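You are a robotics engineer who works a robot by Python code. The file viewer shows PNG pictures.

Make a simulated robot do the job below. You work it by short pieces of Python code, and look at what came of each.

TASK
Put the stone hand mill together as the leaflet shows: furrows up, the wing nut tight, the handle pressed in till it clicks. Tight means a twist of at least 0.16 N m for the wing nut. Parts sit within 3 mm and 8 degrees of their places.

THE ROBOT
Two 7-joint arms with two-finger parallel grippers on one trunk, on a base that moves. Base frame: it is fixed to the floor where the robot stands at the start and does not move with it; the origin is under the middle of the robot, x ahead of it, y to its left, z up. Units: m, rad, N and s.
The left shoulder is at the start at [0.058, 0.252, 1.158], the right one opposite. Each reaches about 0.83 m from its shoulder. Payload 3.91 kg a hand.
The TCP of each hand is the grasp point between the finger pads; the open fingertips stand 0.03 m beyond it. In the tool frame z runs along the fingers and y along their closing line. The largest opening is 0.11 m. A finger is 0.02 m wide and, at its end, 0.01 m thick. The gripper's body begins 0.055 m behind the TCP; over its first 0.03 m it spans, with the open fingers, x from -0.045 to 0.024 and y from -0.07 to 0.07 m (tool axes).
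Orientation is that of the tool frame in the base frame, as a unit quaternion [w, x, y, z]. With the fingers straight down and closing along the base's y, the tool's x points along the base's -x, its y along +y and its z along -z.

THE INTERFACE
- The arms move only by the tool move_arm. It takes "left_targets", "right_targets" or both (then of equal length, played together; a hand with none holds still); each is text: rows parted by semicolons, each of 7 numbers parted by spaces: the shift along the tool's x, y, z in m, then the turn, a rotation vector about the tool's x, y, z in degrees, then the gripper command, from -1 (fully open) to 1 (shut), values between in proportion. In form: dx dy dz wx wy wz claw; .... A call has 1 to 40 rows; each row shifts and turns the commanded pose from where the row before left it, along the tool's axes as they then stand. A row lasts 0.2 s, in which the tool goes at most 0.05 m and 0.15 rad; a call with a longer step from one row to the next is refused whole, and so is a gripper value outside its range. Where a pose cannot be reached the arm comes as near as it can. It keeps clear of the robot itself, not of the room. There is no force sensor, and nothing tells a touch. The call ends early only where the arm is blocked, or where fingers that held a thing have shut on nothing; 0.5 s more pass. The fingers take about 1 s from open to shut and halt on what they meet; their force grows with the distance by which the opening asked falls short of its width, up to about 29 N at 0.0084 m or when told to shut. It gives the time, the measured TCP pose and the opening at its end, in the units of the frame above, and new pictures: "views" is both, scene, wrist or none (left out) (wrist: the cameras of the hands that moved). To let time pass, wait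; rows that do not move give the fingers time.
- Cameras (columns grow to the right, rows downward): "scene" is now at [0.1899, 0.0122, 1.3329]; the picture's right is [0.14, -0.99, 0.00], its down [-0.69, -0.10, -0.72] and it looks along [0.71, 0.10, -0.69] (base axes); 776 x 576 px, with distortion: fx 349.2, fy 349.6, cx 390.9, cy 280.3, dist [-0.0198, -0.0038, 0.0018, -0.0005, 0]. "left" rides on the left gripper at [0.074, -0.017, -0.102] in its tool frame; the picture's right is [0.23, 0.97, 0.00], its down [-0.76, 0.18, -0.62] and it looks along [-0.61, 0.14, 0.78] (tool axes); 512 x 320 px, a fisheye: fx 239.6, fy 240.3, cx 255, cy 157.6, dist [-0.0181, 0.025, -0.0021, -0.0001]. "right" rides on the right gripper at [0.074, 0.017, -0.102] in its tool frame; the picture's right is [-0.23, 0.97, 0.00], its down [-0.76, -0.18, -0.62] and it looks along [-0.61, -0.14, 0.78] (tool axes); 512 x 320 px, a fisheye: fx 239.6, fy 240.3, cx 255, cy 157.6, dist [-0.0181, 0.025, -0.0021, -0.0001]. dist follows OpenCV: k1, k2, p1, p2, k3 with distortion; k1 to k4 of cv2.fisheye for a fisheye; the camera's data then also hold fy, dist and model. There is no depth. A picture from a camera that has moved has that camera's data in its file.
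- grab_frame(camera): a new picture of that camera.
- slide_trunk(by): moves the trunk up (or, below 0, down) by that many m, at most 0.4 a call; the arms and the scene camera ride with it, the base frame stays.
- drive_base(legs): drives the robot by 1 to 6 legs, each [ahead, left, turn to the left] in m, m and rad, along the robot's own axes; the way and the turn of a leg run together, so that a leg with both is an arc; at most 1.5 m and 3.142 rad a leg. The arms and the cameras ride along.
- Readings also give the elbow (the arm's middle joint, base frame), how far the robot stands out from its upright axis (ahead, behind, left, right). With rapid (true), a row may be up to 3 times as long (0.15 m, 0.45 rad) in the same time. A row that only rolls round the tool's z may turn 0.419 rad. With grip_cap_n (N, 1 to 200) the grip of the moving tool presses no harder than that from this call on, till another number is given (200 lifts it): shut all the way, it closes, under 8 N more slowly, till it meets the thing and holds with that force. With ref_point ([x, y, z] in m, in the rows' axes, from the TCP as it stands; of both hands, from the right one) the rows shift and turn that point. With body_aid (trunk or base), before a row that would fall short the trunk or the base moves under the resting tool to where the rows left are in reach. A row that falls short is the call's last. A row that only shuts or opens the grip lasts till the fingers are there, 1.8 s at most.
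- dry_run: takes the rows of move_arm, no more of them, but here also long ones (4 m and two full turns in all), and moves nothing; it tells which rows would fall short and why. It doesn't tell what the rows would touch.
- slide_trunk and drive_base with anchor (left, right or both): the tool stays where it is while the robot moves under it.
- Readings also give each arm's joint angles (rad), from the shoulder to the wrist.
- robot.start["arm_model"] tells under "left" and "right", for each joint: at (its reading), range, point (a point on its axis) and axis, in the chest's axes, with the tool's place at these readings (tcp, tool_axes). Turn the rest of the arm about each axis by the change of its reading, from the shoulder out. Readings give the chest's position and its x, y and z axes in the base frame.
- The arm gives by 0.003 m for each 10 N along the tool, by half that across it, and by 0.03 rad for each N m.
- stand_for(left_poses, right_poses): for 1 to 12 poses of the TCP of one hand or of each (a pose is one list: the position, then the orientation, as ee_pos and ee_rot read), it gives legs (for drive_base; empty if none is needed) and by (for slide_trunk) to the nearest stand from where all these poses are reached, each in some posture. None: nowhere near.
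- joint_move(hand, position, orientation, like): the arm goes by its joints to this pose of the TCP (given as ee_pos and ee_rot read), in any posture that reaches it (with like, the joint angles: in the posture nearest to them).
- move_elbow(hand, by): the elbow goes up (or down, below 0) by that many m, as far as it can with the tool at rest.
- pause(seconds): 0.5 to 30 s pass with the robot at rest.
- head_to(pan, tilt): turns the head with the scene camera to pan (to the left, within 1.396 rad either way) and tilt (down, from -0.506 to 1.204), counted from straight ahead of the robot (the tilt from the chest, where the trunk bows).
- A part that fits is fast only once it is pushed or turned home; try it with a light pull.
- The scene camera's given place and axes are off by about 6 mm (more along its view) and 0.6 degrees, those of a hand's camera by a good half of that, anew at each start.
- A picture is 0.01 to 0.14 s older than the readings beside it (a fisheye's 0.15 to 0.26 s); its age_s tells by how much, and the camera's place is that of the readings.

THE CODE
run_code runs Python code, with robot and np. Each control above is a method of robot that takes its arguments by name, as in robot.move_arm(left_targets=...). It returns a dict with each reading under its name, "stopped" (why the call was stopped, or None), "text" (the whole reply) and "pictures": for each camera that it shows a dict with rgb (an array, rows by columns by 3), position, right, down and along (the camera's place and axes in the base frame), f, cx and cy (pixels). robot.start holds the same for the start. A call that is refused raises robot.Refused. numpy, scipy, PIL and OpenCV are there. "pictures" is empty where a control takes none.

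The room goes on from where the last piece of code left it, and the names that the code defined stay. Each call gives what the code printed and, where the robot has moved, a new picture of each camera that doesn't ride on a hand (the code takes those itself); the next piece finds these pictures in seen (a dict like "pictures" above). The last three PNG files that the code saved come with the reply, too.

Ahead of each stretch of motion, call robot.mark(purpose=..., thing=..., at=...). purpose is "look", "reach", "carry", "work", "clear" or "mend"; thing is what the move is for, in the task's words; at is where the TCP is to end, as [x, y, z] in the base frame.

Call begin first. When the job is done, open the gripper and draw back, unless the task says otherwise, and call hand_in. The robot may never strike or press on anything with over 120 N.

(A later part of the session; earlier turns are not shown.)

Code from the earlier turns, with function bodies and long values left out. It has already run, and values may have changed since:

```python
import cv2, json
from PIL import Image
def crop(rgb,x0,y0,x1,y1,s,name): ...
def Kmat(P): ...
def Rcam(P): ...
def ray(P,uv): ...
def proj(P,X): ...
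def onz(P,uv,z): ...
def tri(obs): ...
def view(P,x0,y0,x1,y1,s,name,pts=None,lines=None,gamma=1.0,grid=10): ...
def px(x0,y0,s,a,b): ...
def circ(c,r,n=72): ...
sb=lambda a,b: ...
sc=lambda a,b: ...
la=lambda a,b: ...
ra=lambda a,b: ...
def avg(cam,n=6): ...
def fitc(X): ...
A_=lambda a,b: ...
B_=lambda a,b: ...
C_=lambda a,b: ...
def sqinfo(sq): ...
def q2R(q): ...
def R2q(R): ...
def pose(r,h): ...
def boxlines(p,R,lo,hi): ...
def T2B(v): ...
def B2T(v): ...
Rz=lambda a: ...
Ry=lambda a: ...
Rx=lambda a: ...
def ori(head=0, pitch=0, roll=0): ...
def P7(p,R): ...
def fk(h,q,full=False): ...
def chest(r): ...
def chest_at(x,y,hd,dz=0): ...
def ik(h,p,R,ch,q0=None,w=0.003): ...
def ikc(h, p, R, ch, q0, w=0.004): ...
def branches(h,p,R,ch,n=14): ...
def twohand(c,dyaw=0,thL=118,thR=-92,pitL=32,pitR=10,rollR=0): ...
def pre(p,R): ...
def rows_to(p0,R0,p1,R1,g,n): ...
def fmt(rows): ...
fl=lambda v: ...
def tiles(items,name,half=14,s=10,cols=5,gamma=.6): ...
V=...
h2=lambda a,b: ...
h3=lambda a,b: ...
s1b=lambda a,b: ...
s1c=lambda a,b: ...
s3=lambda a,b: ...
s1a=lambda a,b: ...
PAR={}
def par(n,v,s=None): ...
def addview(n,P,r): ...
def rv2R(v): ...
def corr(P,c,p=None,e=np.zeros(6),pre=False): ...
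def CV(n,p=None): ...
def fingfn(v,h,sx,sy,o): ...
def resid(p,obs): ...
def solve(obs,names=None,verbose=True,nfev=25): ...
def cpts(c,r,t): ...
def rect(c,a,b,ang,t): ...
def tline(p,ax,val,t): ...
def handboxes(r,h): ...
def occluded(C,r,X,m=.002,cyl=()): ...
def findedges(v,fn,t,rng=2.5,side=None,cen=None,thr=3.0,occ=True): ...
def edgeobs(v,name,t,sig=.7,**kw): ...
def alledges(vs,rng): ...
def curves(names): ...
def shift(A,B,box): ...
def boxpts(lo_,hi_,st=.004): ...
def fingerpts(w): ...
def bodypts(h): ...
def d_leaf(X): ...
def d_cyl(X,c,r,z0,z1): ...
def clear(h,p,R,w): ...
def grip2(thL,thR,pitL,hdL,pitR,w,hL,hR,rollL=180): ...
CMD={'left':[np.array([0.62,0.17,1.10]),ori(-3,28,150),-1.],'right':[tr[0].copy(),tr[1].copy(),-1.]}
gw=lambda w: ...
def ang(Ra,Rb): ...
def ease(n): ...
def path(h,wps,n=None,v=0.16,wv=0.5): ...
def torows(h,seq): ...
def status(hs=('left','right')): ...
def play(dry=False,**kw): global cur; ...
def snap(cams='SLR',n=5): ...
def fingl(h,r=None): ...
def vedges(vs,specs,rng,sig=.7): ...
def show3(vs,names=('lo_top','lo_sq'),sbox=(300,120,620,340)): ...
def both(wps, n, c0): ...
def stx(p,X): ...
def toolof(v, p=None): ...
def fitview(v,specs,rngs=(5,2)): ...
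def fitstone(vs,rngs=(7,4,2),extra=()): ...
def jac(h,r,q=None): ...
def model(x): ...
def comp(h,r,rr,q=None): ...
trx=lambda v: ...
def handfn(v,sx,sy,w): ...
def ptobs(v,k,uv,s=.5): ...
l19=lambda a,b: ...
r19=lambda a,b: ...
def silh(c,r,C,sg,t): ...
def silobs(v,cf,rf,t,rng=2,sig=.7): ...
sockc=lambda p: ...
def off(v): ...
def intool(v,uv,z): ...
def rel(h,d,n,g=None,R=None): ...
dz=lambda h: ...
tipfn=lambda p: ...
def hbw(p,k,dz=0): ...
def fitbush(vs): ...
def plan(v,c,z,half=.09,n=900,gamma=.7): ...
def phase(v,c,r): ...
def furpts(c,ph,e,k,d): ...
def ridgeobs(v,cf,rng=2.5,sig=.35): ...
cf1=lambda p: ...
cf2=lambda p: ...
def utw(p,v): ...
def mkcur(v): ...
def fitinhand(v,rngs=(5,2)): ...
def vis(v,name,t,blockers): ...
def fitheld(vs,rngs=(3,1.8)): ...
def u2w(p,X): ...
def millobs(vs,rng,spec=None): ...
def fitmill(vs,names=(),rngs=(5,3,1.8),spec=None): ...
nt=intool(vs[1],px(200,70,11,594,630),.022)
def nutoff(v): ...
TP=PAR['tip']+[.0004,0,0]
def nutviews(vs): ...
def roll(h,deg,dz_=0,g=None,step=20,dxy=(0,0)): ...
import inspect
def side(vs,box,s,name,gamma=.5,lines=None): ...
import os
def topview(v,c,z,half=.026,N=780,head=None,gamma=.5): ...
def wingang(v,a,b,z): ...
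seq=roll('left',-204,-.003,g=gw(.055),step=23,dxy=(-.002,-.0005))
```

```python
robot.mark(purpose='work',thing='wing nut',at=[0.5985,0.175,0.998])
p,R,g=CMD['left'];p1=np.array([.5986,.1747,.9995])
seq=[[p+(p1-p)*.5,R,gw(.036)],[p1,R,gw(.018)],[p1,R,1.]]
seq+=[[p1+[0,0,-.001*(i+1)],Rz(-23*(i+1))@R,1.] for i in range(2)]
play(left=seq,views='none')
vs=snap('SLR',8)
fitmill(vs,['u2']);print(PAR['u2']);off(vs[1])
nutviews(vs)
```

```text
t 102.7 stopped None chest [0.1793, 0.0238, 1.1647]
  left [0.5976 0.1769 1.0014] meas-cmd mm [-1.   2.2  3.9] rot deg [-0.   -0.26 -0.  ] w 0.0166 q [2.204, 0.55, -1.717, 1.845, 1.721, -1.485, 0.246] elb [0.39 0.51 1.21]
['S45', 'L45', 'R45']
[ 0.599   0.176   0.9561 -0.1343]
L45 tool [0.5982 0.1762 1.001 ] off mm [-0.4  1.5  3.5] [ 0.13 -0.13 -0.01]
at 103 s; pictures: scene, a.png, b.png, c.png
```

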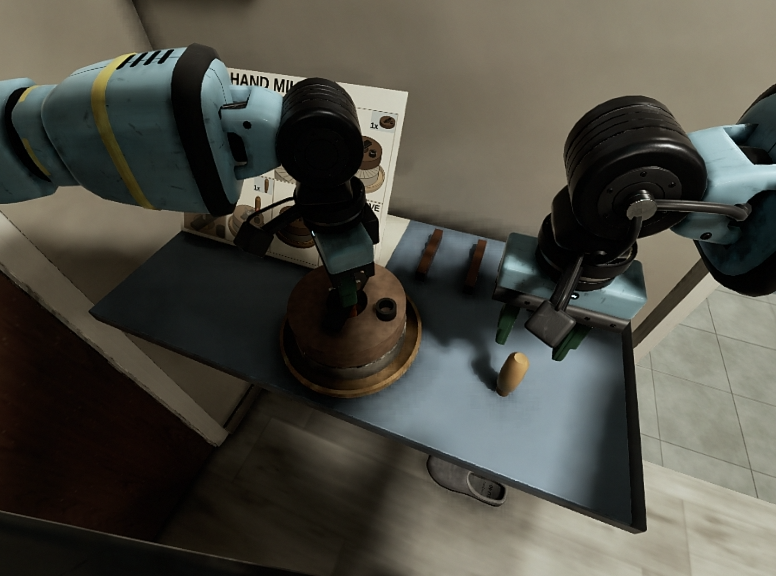

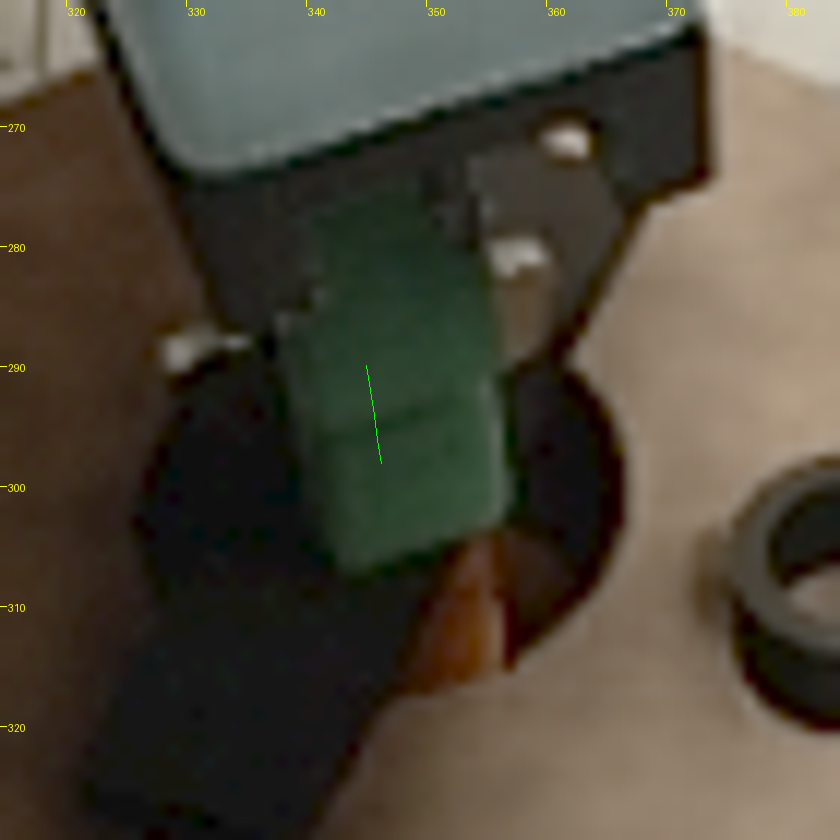

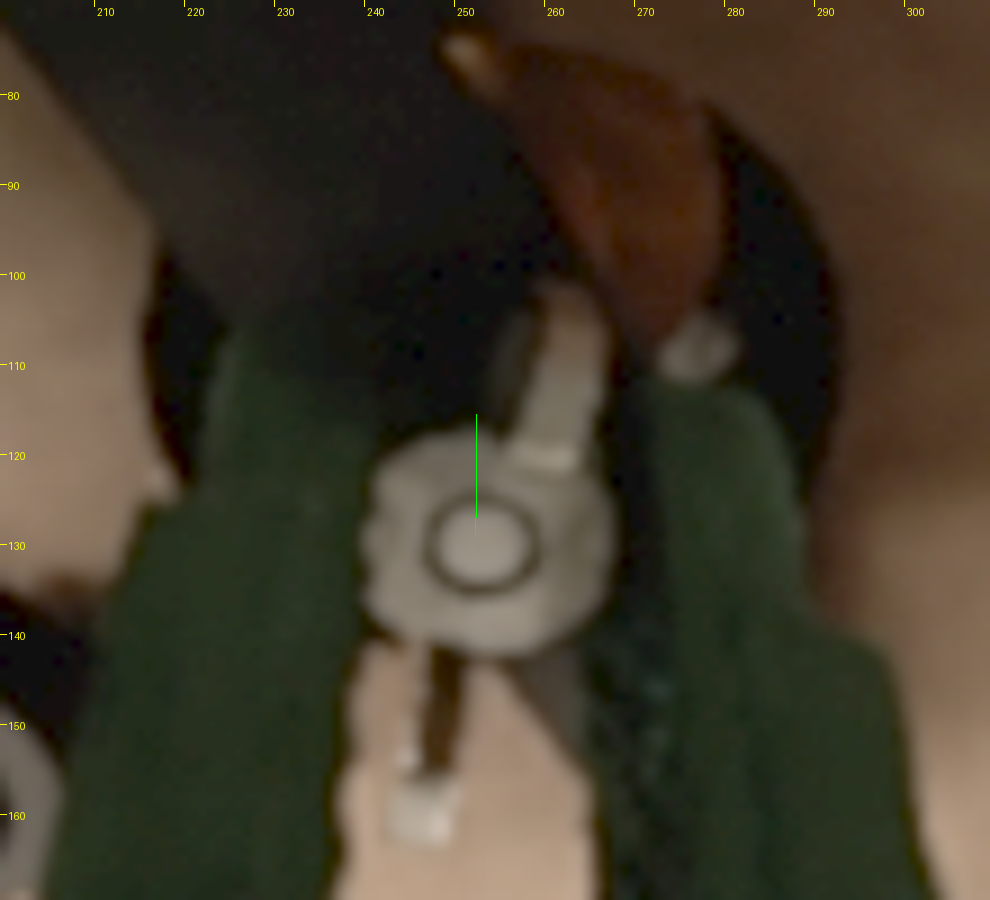

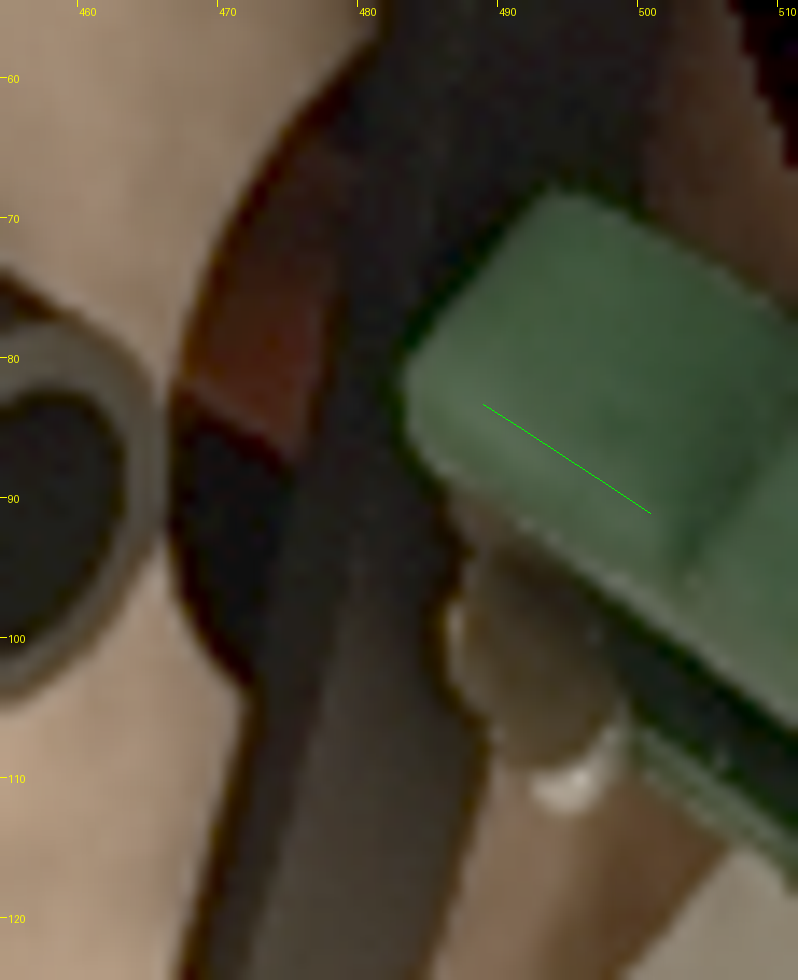

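```python
play(left=roll('left',170,-.0007,step=23,dxy=(-.0006,.0007)),views='none')
def nutcheck(prev=None):
    global vs
    vs=snap('SLR',8)
    fitmill(vs,['u2']);print(PAR['u2'],'yaw',np.degrees(PAR['u2'][3]).round(2));off(vs[1])
    side(([prev] if prev else [])+[vs[1]],(210,80,300,170),9,'a.png',gamma=.6)
    view(CV(vs[0]),315,260,400,335,10,'b.png',gamma=.5);view(CV(vs[2]),440,55,512,130,10,'c.png',gamma=.5)
    A,B=Image.open('b.png'),Image.open('c.png');im=Image.new('RGB',(A.width+B.width,A.height));im.paste(A,(0,0));im.paste(B,(A.width,0));os.remove('c.png');im.save('b.png')
nutcheck('L45')
```

```text
t 104.6 stopped None chest [0.1791, 0.0241, 1.1646]
  left [0.5983 0.1754 1.0006] meas-cmd mm [0.3 0.  3.8] rot deg [-0.28 -0.38 -0.05] w 0.0166 q [2.107, 0.559, -1.602, 1.845, 1.658, -1.564, -2.71] elb [0.4  0.51 1.19]
['S46', 'L46', 'R46']
[ 0.5986  0.1762  0.9559 -0.1217] yaw -6.97
L46 tool [0.5982 0.1749 0.9999] off mm [ 0.2 -0.5  3.1] [-0.33 -0.36 -0.11]
at 105 s; pictures: scene, a.png, b.png
```

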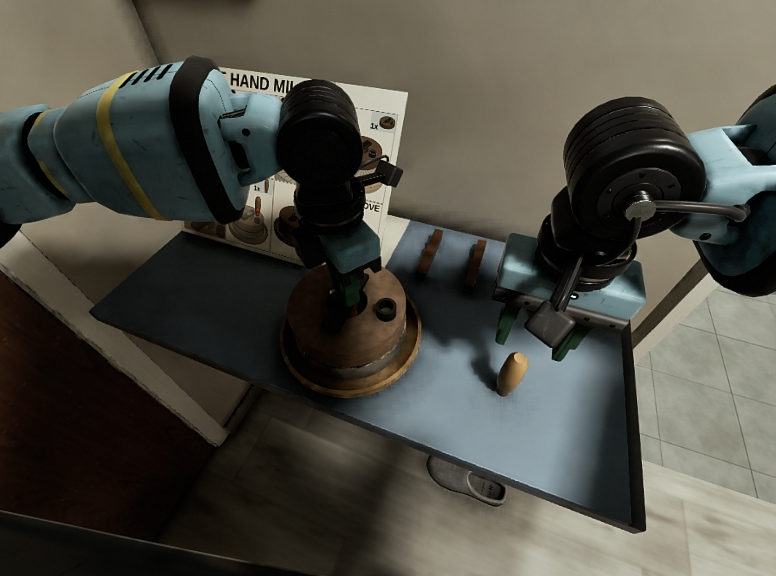

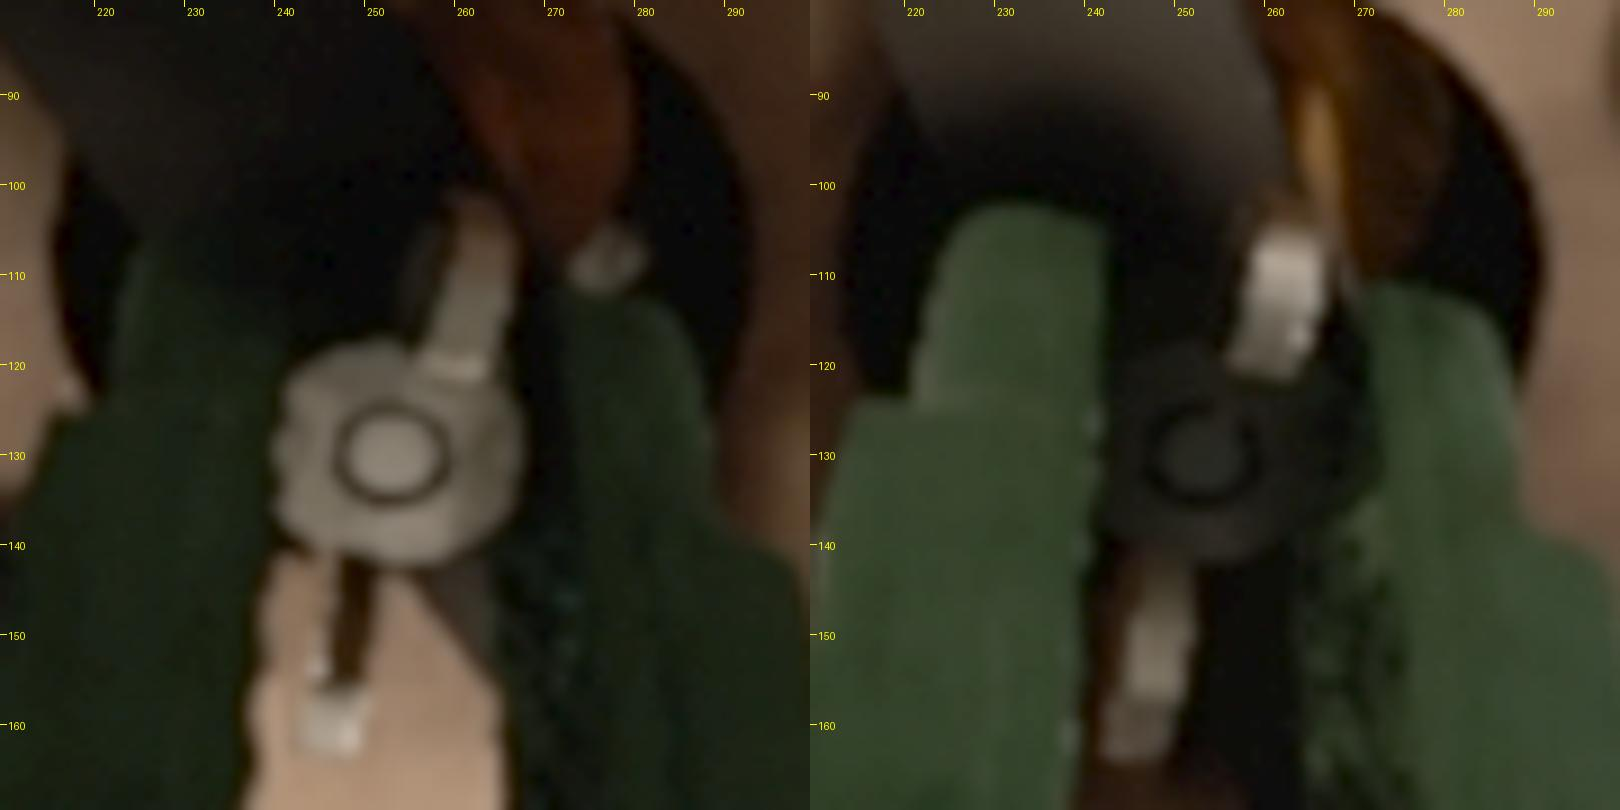

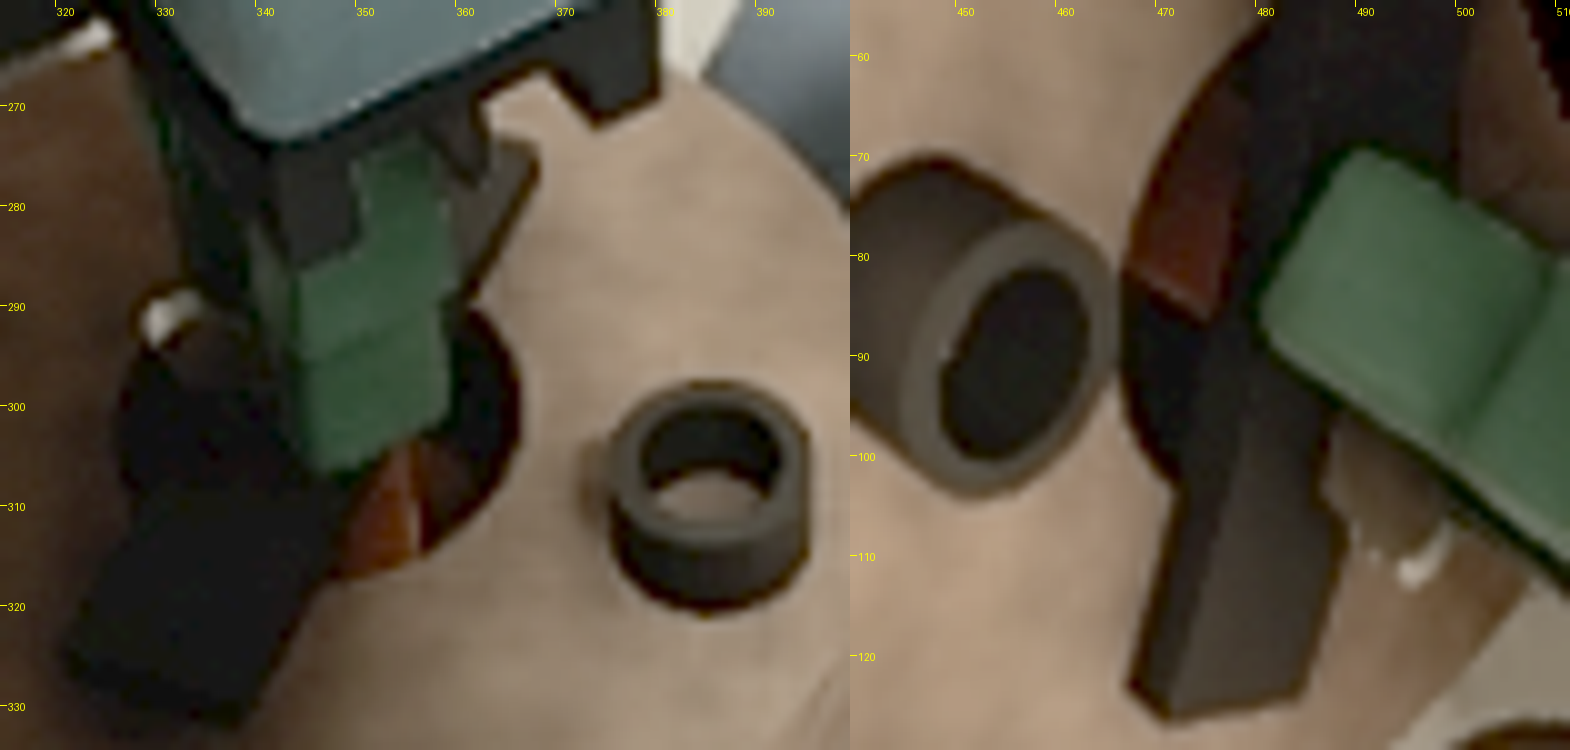

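```python
V['L46'][0]['rgb']=avg('left',30)['rgb']
ims=[]
for v in ['L41','L43','L44','L45','L46']:
    rgb=V[v][0]['rgb'].astype(np.float32).mean(2);c={'L41':(253.4,126.2),'L43':(255.3,128.5),'L44':(251.3,130),'L45':(253,130),'L46':(253,130)}[v]
    s=10;W=380;M=np.array([[s,0,W/2-c[0]*s],[0,s,W/2-c[1]*s]]);t=cv2.warpAffine(rgb,M,(W,W),flags=cv2.INTER_CUBIC);hi=np.percentile(t[110:270,110:270],95);lo=t[110:270,110:270].min()*.6
    ims.append(np.clip((t-lo)/(hi-lo)*200,0,255).astype(np.uint8))
    x=int(round(c[0]));print(v,np.round(rgb[114:146,x-1:x+2].mean(1)).astype(int))
Image.fromarray(np.hstack(ims)).save('a.png')
```

```text
L41 [16 32 39 34 32 32 30 25 23 29 31 31 31 31 29 21  9  3  9 24 29 31 30 30
 29 25 22 23 24 25 26 28]
L43 [28 26 23 28 33 23 13 12 10  6  6 12 16 17 17 18 18 16 10  5  9 18 23 22
 23 26 29 29 31 33 34 34]
L44 [ 4  3  4 25 53 74 81 81 82 79 62 51 64 85 89 88 88 90 89 75 44 24 44 65
 67 63 56 45 30 19 16 16]
L45 [ 2  2  2  7 20 33 40 42 43 42 33 26 42 66 75 78 81 83 84 78 48 21 44 75
 82 81 79 66 40 26 39 54]
L46 [ 2  2  2  3  4  6  6  6  7  6  4  3  5  9 10 11 11 11 12 11  6  2  4 10
 12 11 11 10  6  4  4  5]
at 105 s; pictures: a.png
```

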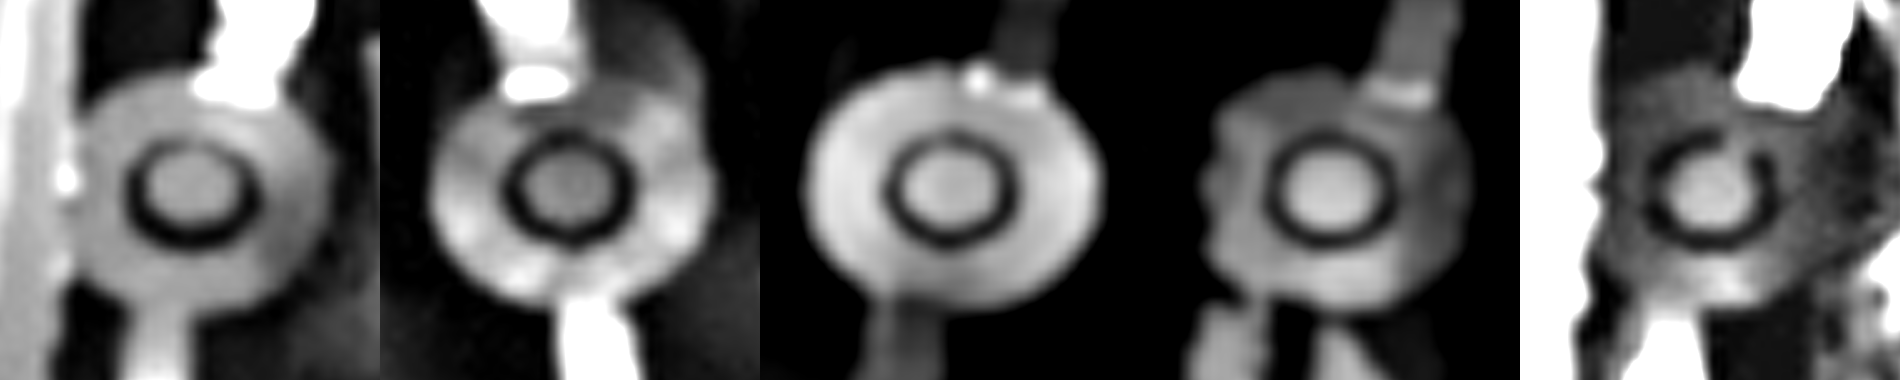

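```python
def circ(c,r,z,n=40):
    t=np.linspace(0,2*np.pi,n);return np.c_[c[0]+r*np.cos(t),c[1]+r*np.sin(t),np.full(n,z)]
def panels(items,name):
    ims=[]
    for v,box,s,kw in items:
        view(CV(v),*box,s,'tmp.bmp',**kw);ims.append(Image.open('tmp.bmp').copy())
    im=Image.new('RGB',(sum(i.width for i in ims),max(i.height for i in ims)));x=0
    for i in ims: im.paste(i,(x,0));x+=i.width
    im.save(name)
b=(470,65,512,115)
panels([('R37',b,11,dict(gamma=.45)),('R39',b,11,dict(gamma=.45)),('R41',b,11,dict(gamma=.45)),('R41',b,11,dict(gamma=.45,lines=[circ(TP,.009,.982),circ(TP,.009,.970),circ(TP,.005,.9635)]))],'a.png')
panels([('L30',(215,45,305,145),7,dict(gamma=.45)),('L19',(120,55,200,125),8,dict(gamma=.45)),('S2',(165,260,215,305),11,dict(gamma=.5))],'b.png')
panels([('L30',(370,170,430,220),12,dict(gamma=.9)),('L31',(320,130,440,230),8,dict(gamma=.9))],'c.png')
print({k:v for k,v in PAR.items() if k[:2]!='v_'})
```

```text
{'cam_S': array([-0.005 , -0.007 ,  0.0015,  0.0011, -0.0001,  0.0034]), 'cam_L': array([-0.0002,  0.0004, -0.0038, -0.0036,  0.0071, -0.0037]), 'cam_R': array([ 0.0003, -0.    , -0.0029,  0.0034,  0.0009, -0.0062]), 'int_S': array([ 0.0006, -0.6014, -0.1827]), 'int_L': array([-0.0013,  0.2051, -0.6344]), 'int_R': array([0.0002, 0.0961, 0.1423]), 'pre': array([-0.0005, -0.0004,  0.    ]), 'fing': array([0.0096, 0.029 , 0.0103]), 'htop': array([ 0.5588, -0.0498,  0.9608]), 'sptop': array([0.5961, 0.177 , 0.9794]), 'btop': array([0.6228, 0.3949, 0.9067]), 'ntop': array([0.6355, 0.4837, 0.8833]), 'uhole': array([ 0.7569, -0.1444,  0.9353]), 'leafc': array([0.7386, 0.2205, 0.932 ]), 'leafh': array([0.734 , 0.1952, 0.933 ]), 'leafTR': array([0.8448, 0.1445, 1.137 ]), 'leafBL': array([0.7584, 0.5822, 0.8751]), 'lo': array([0.7843, 0.0435, 0.927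 , 0.0797, 0.0319, 0.0316, 0.2081]), 'up': array([ 0.7572, -0.1443,  0.9274,  0.0799,  0.0338,  0.0067,  0.0245,
        0.1015, -0.1412]), 'tr': array([0.5965, 0.1771, 0.8932, 0.1048]), 'bl': array([ 0.0298, -0.1377,  0.9114,  0.8885]), 'tb': array([ 0.8749, -0.1295,  0.4545,  0.8614, -0.1364,  0.66  ]), 'bu': array([0.6227, 0.3949, 0.9058, 0.0113, 0.8772, 0.0218]), 'st': array([ 0.5958,  0.1772,  0.922 ,  0.0015,  0.    , -0.1224]), 'sp2': array([0.5983, 0.1746]), 'spr': array([0.0048]), 'st2': array([ 0.5973,  0.1745,  0.9217, -0.105 ]), 'eye': array([0.0279, 0.005 ]), 'sock': array([0.057 , 0.0159, 0.0133, 0.0092]), 'hb': array([0.597 , 0.1735, 0.982 ]), 'hbd': array([0.0336, 0.004 , 0.0221, 0.011 ]), 'ztip': array([0.9807]), 'rb_S': array([-0.0001]), 'rb_L': array([-0.0003]), 'hbt': array([-0.0005, -0.0001,  0.0445, -0.0026,  0.0006]), 'fur': array([-0.0141]), 'ph2': array([-0.3341]), 'ph1': array([-0.2812]), 'tip': array([0.598 , 0.1751, 0.9805]), 'rb_R': array([-0.0001]), 'ut': array([-0.0004, -0.0004,  0.0195, -0.0023, -0.0002, -0.005 ]), 'rim': array([0.0984, 0.1039, 0.8973]), 'u2': array([ 0.5986,  0.1762,  0.9559, -0.1217])}
at 105 s; pictures: a.png, b.png, c.png
```

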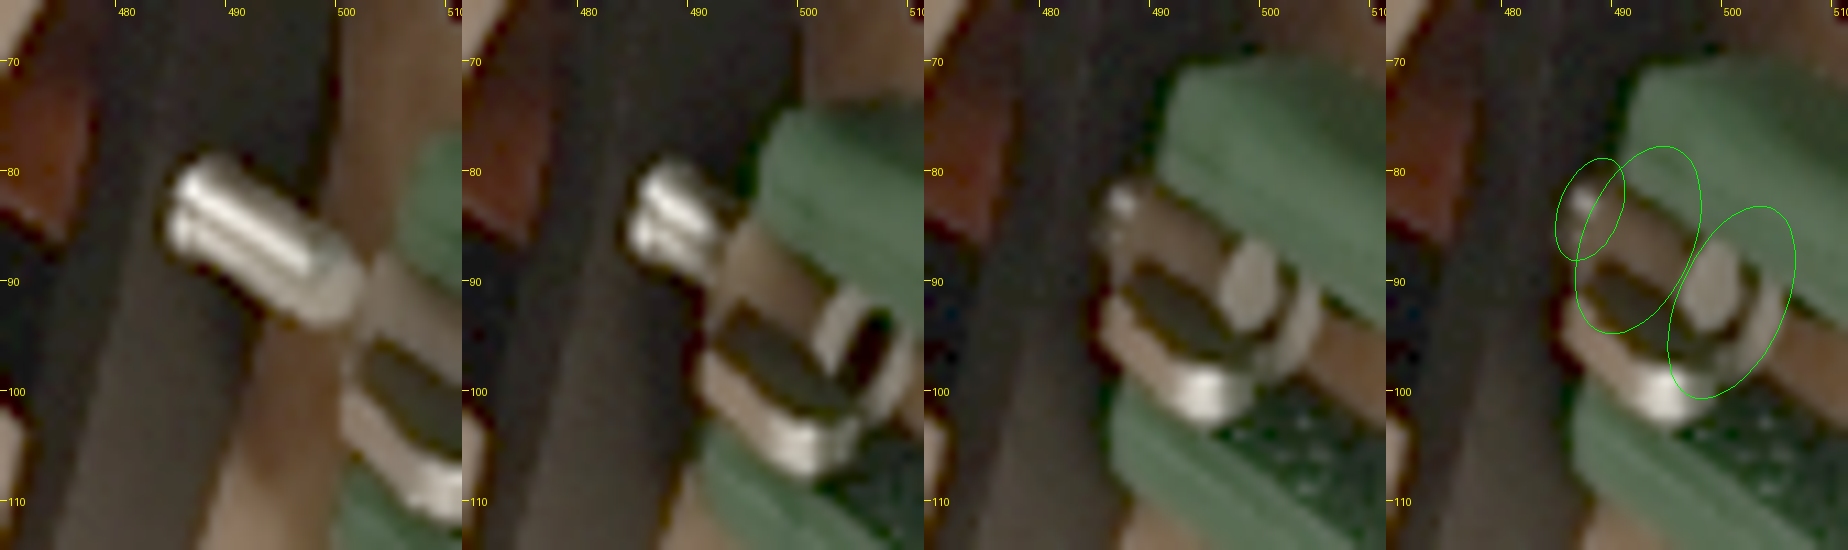

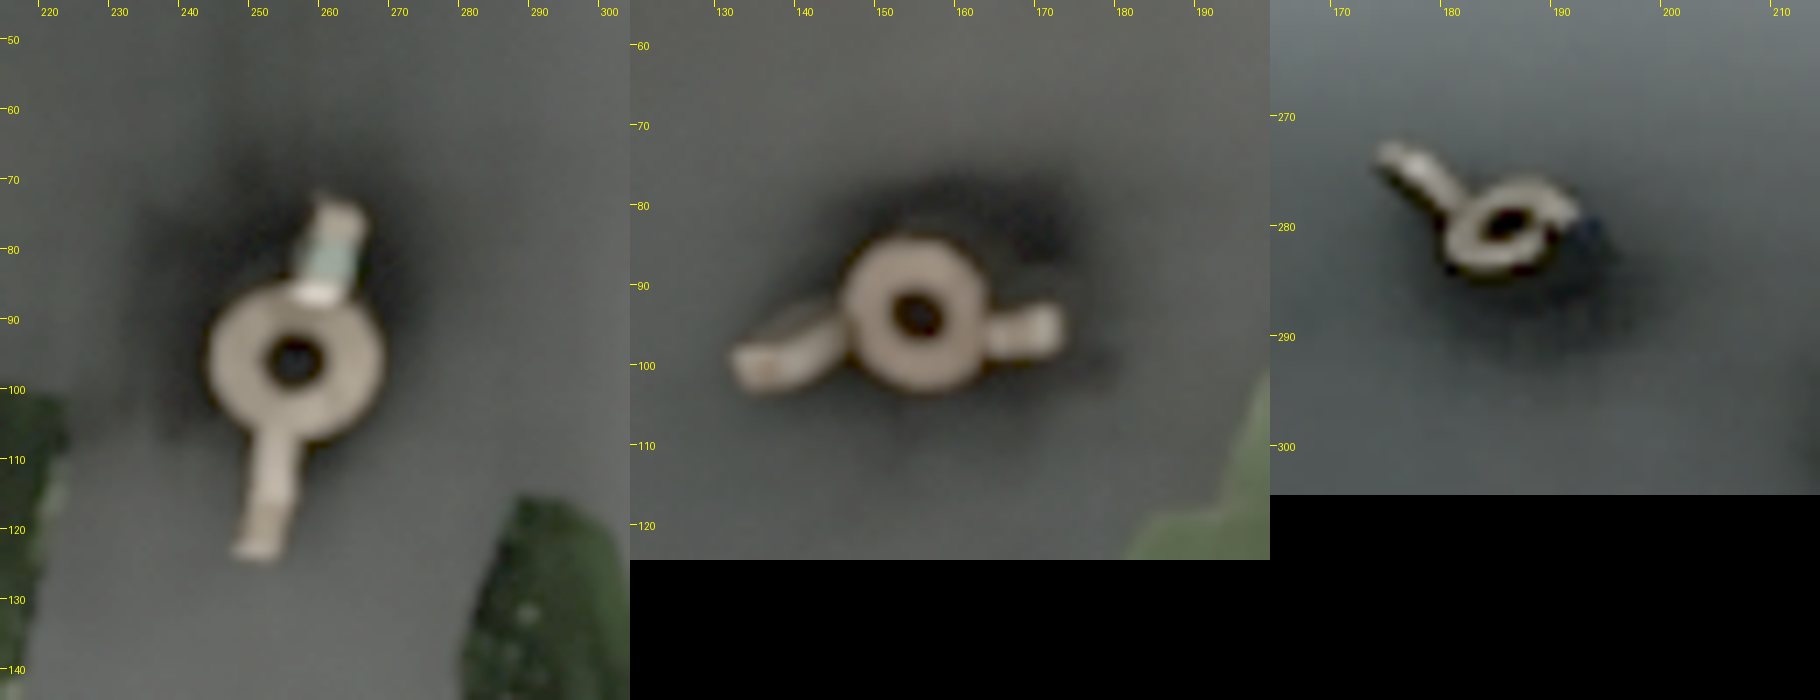

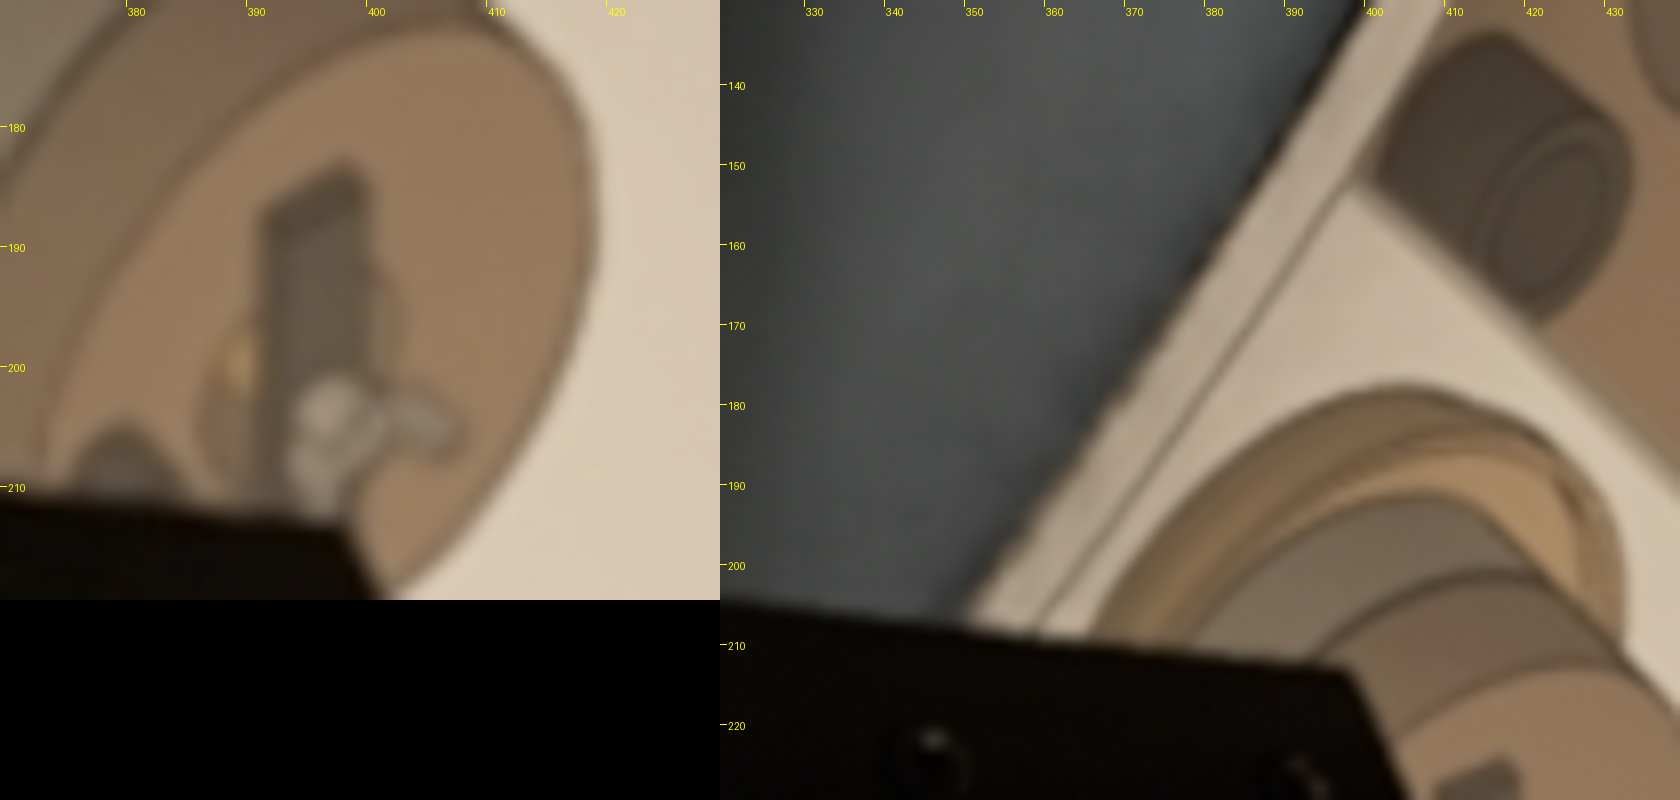

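```python
robot.mark(purpose='work',thing='wing nut',at=[0.598,0.1754,1.003])
play(left=rel('left',[0,0,.007],2),views='none')
nutcheck('L46')
```

```text
t 105.3 stopped None chest [0.18, 0.0234, 1.166]
  left [0.5984 0.1753 1.0007] meas-cmd mm [ 0.4 -0.1 -3.1] rot deg [ 0.    0.   -0.31] w 0.0166 q [2.107, 0.557, -1.6, 1.845, 1.662, -1.571, -2.712] elb [0.4  0.51 1.18]
['S47', 'L47', 'R47']
[ 0.5987  0.176   0.9562 -0.1353] yaw -7.75
L47 tool [0.599  0.1743 0.9998] off mm [ 1.  -1.1 -4. ] [-0.11  0.04 -0.29]
at 105 s; pictures: scene, a.png, b.png
```

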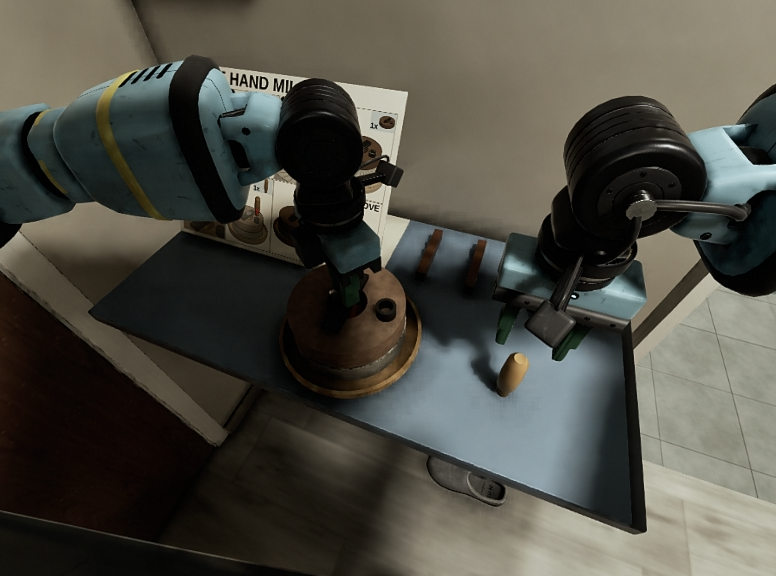

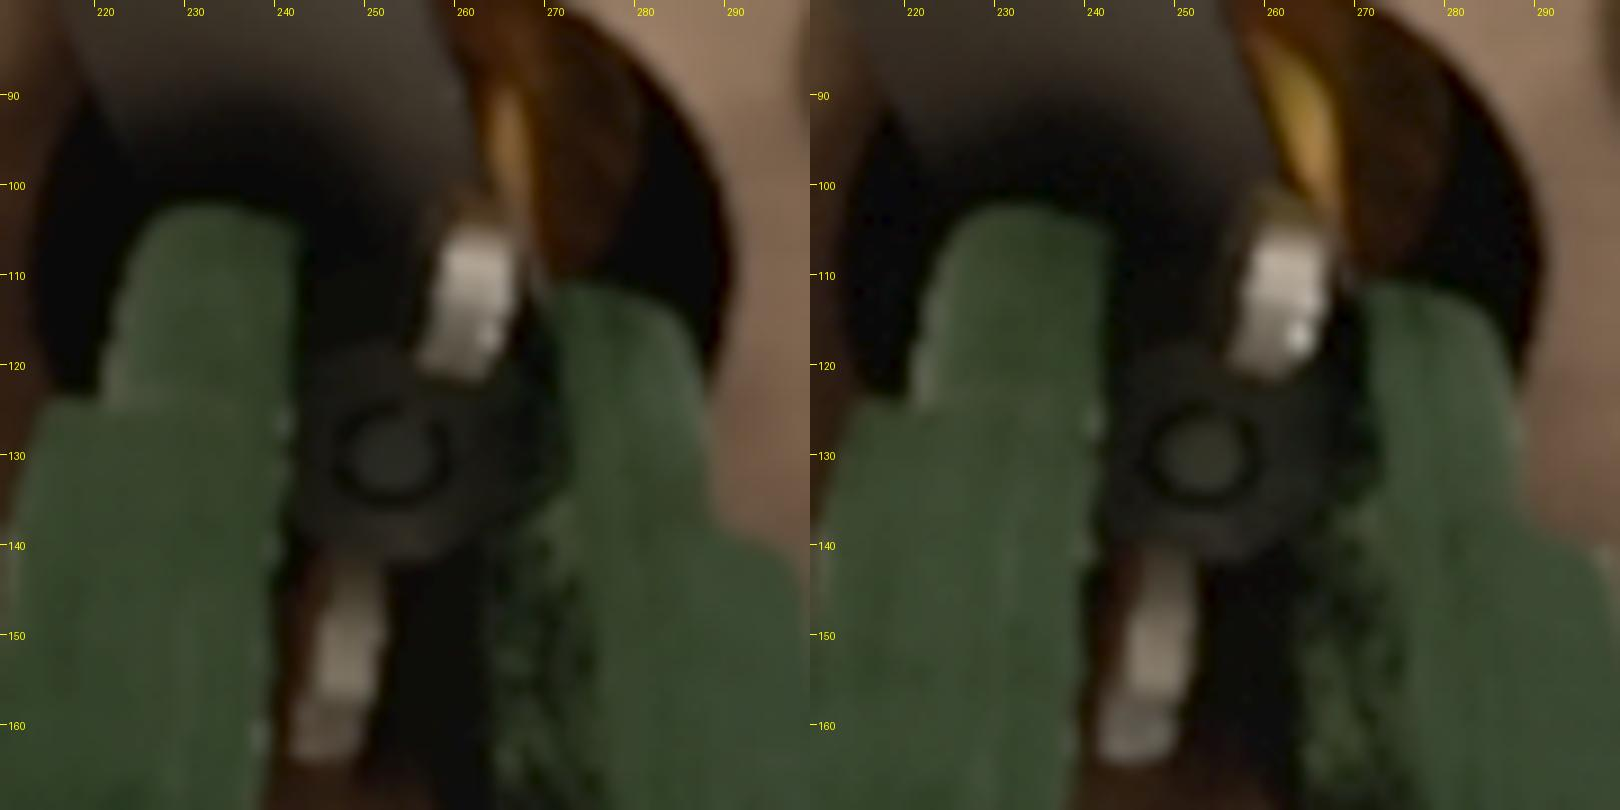

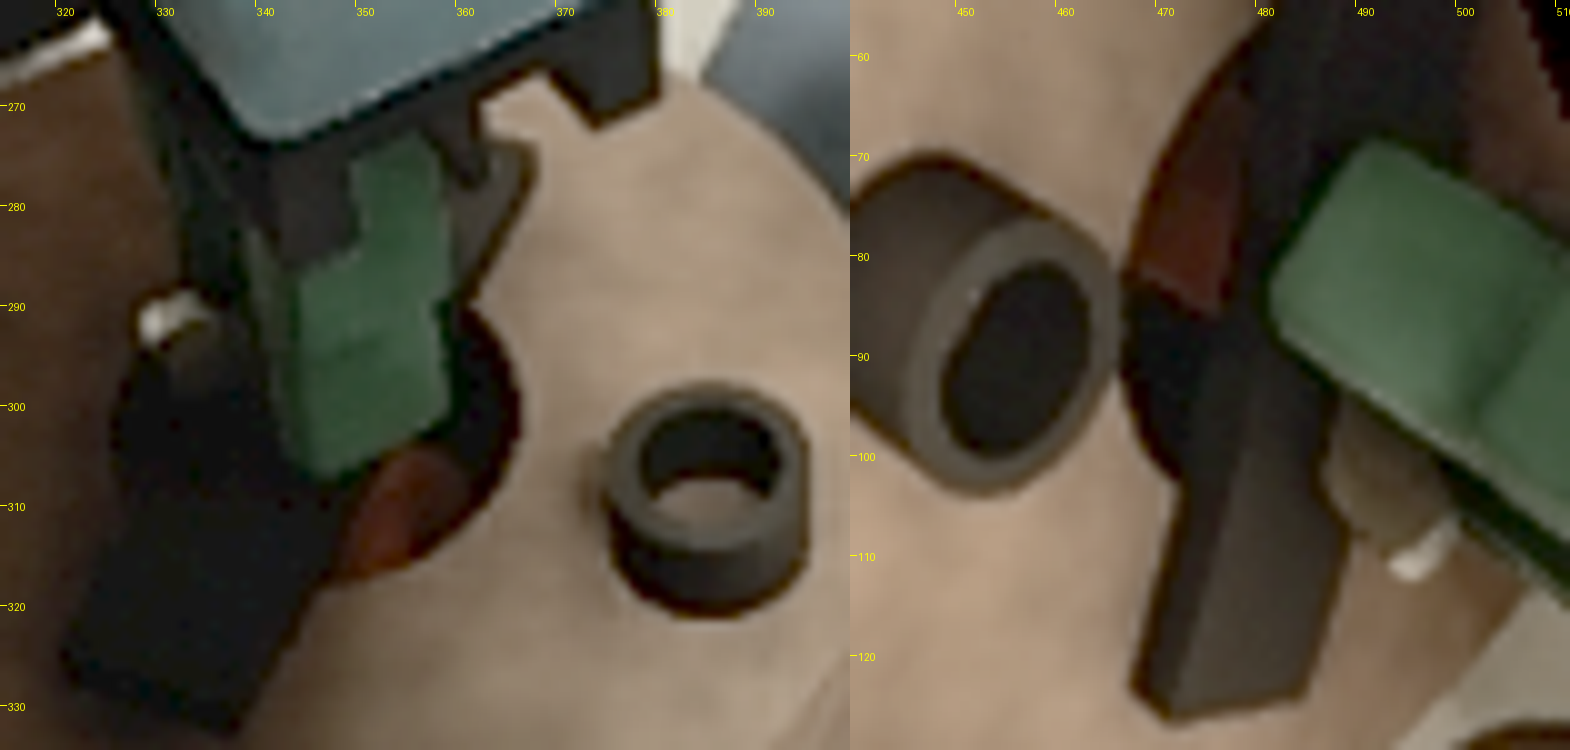

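```python
XA=np.array([.5986,.1748]);XB=np.array([.598,.1754])
def stroke(z,turn=180,back=180,feed=.0008):
    p,R,g=CMD['left'];go=gw(.054);seq=[[p,R,go]];n=int(np.ceil(back/23));pa=np.r_[XA,z]
    seq+=[[p+(pa-p)*(i+1)/n,Rz(back*(i+1)/n)@R,go] for i in range(n)]
    Ra=seq[-1][1];seq.append([pa,Ra,1.]);n=int(np.ceil(turn/23));pb=pa+np.r_[XB-XA,-feed]*turn/180
    seq+=[[pa+(pb-pa)*(i+1)/n,Rz(-turn*(i+1)/n)@Ra,1.] for i in range(n)]
    return seq
def ecc(a,b,bx):
    hp=lambda P:(lambda L:cv2.GaussianBlur(L,(0,0),.7)-cv2.GaussianBlur(L,(0,0),3))(np.log(P['rgb'].astype(np.float32).mean(2)+6))
    A,B=hp(V[a][0]),hp(V[b][0]);x0,y0,x1,y1=bx;M=np.array([[1,0,x0],[0,1,y0]],np.float32)
    try: cc,M=cv2.findTransformECC(A[y0:y1,x0:x1],B,M,cv2.MOTION_TRANSLATION,(3,100,1e-5),None,1);return np.r_[M[:,2]-[x0,y0],cc].round(2)
    except Exception: return np.full(3,np.nan)
robot.mark(purpose='work',thing='wing nut',at=[0.598,0.1754,0.998])
play(left=stroke(.998),views='none')
nutcheck('L47')
print('ring',ecc('L46',vs[1],(246,124,261,138)),'wing',ecc('L46',vs[1],(255,103,269,123)),'farwing',ecc('L46',vs[1],(242,145,255,167)))
print('R wing',ecc('R46',vs[2],(485,102,501,116)),'R bar',ecc('R46',vs[2],(462,115,492,132)),'sock',ecc('R46',vs[2],(440,72,468,108)))
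```

```text
t 110.6 stopped None chest [0.1794, 0.0239, 1.1653]
  left [0.5993 0.1775 0.9968] meas-cmd mm [ 1.3  2.1 -0.4] rot deg [ 0.04  0.11 -0.16] w 0.0166 q [2.108, 0.557, -1.609, 1.84, 1.663, -1.56, -2.716] elb [0.4  0.51 1.19]
['S48', 'L48', 'R48']
[ 0.5988  0.176   0.9563 -0.1318] yaw -7.55
L48 tool [0.5983 0.1748 0.9983] off mm [ 0.3 -0.6  1.1] [-0.12  0.03 -0.21]
ring [0.29 0.99 0.76] wing [1.01 0.07 0.84] farwing [0.07 0.53 0.98]
R wing [-0.08 -0.07  0.98] R bar [0.1  0.12 1.  ] sock [0.18 0.05 0.99]
at 111 s; pictures: scene, a.png, b.png
```

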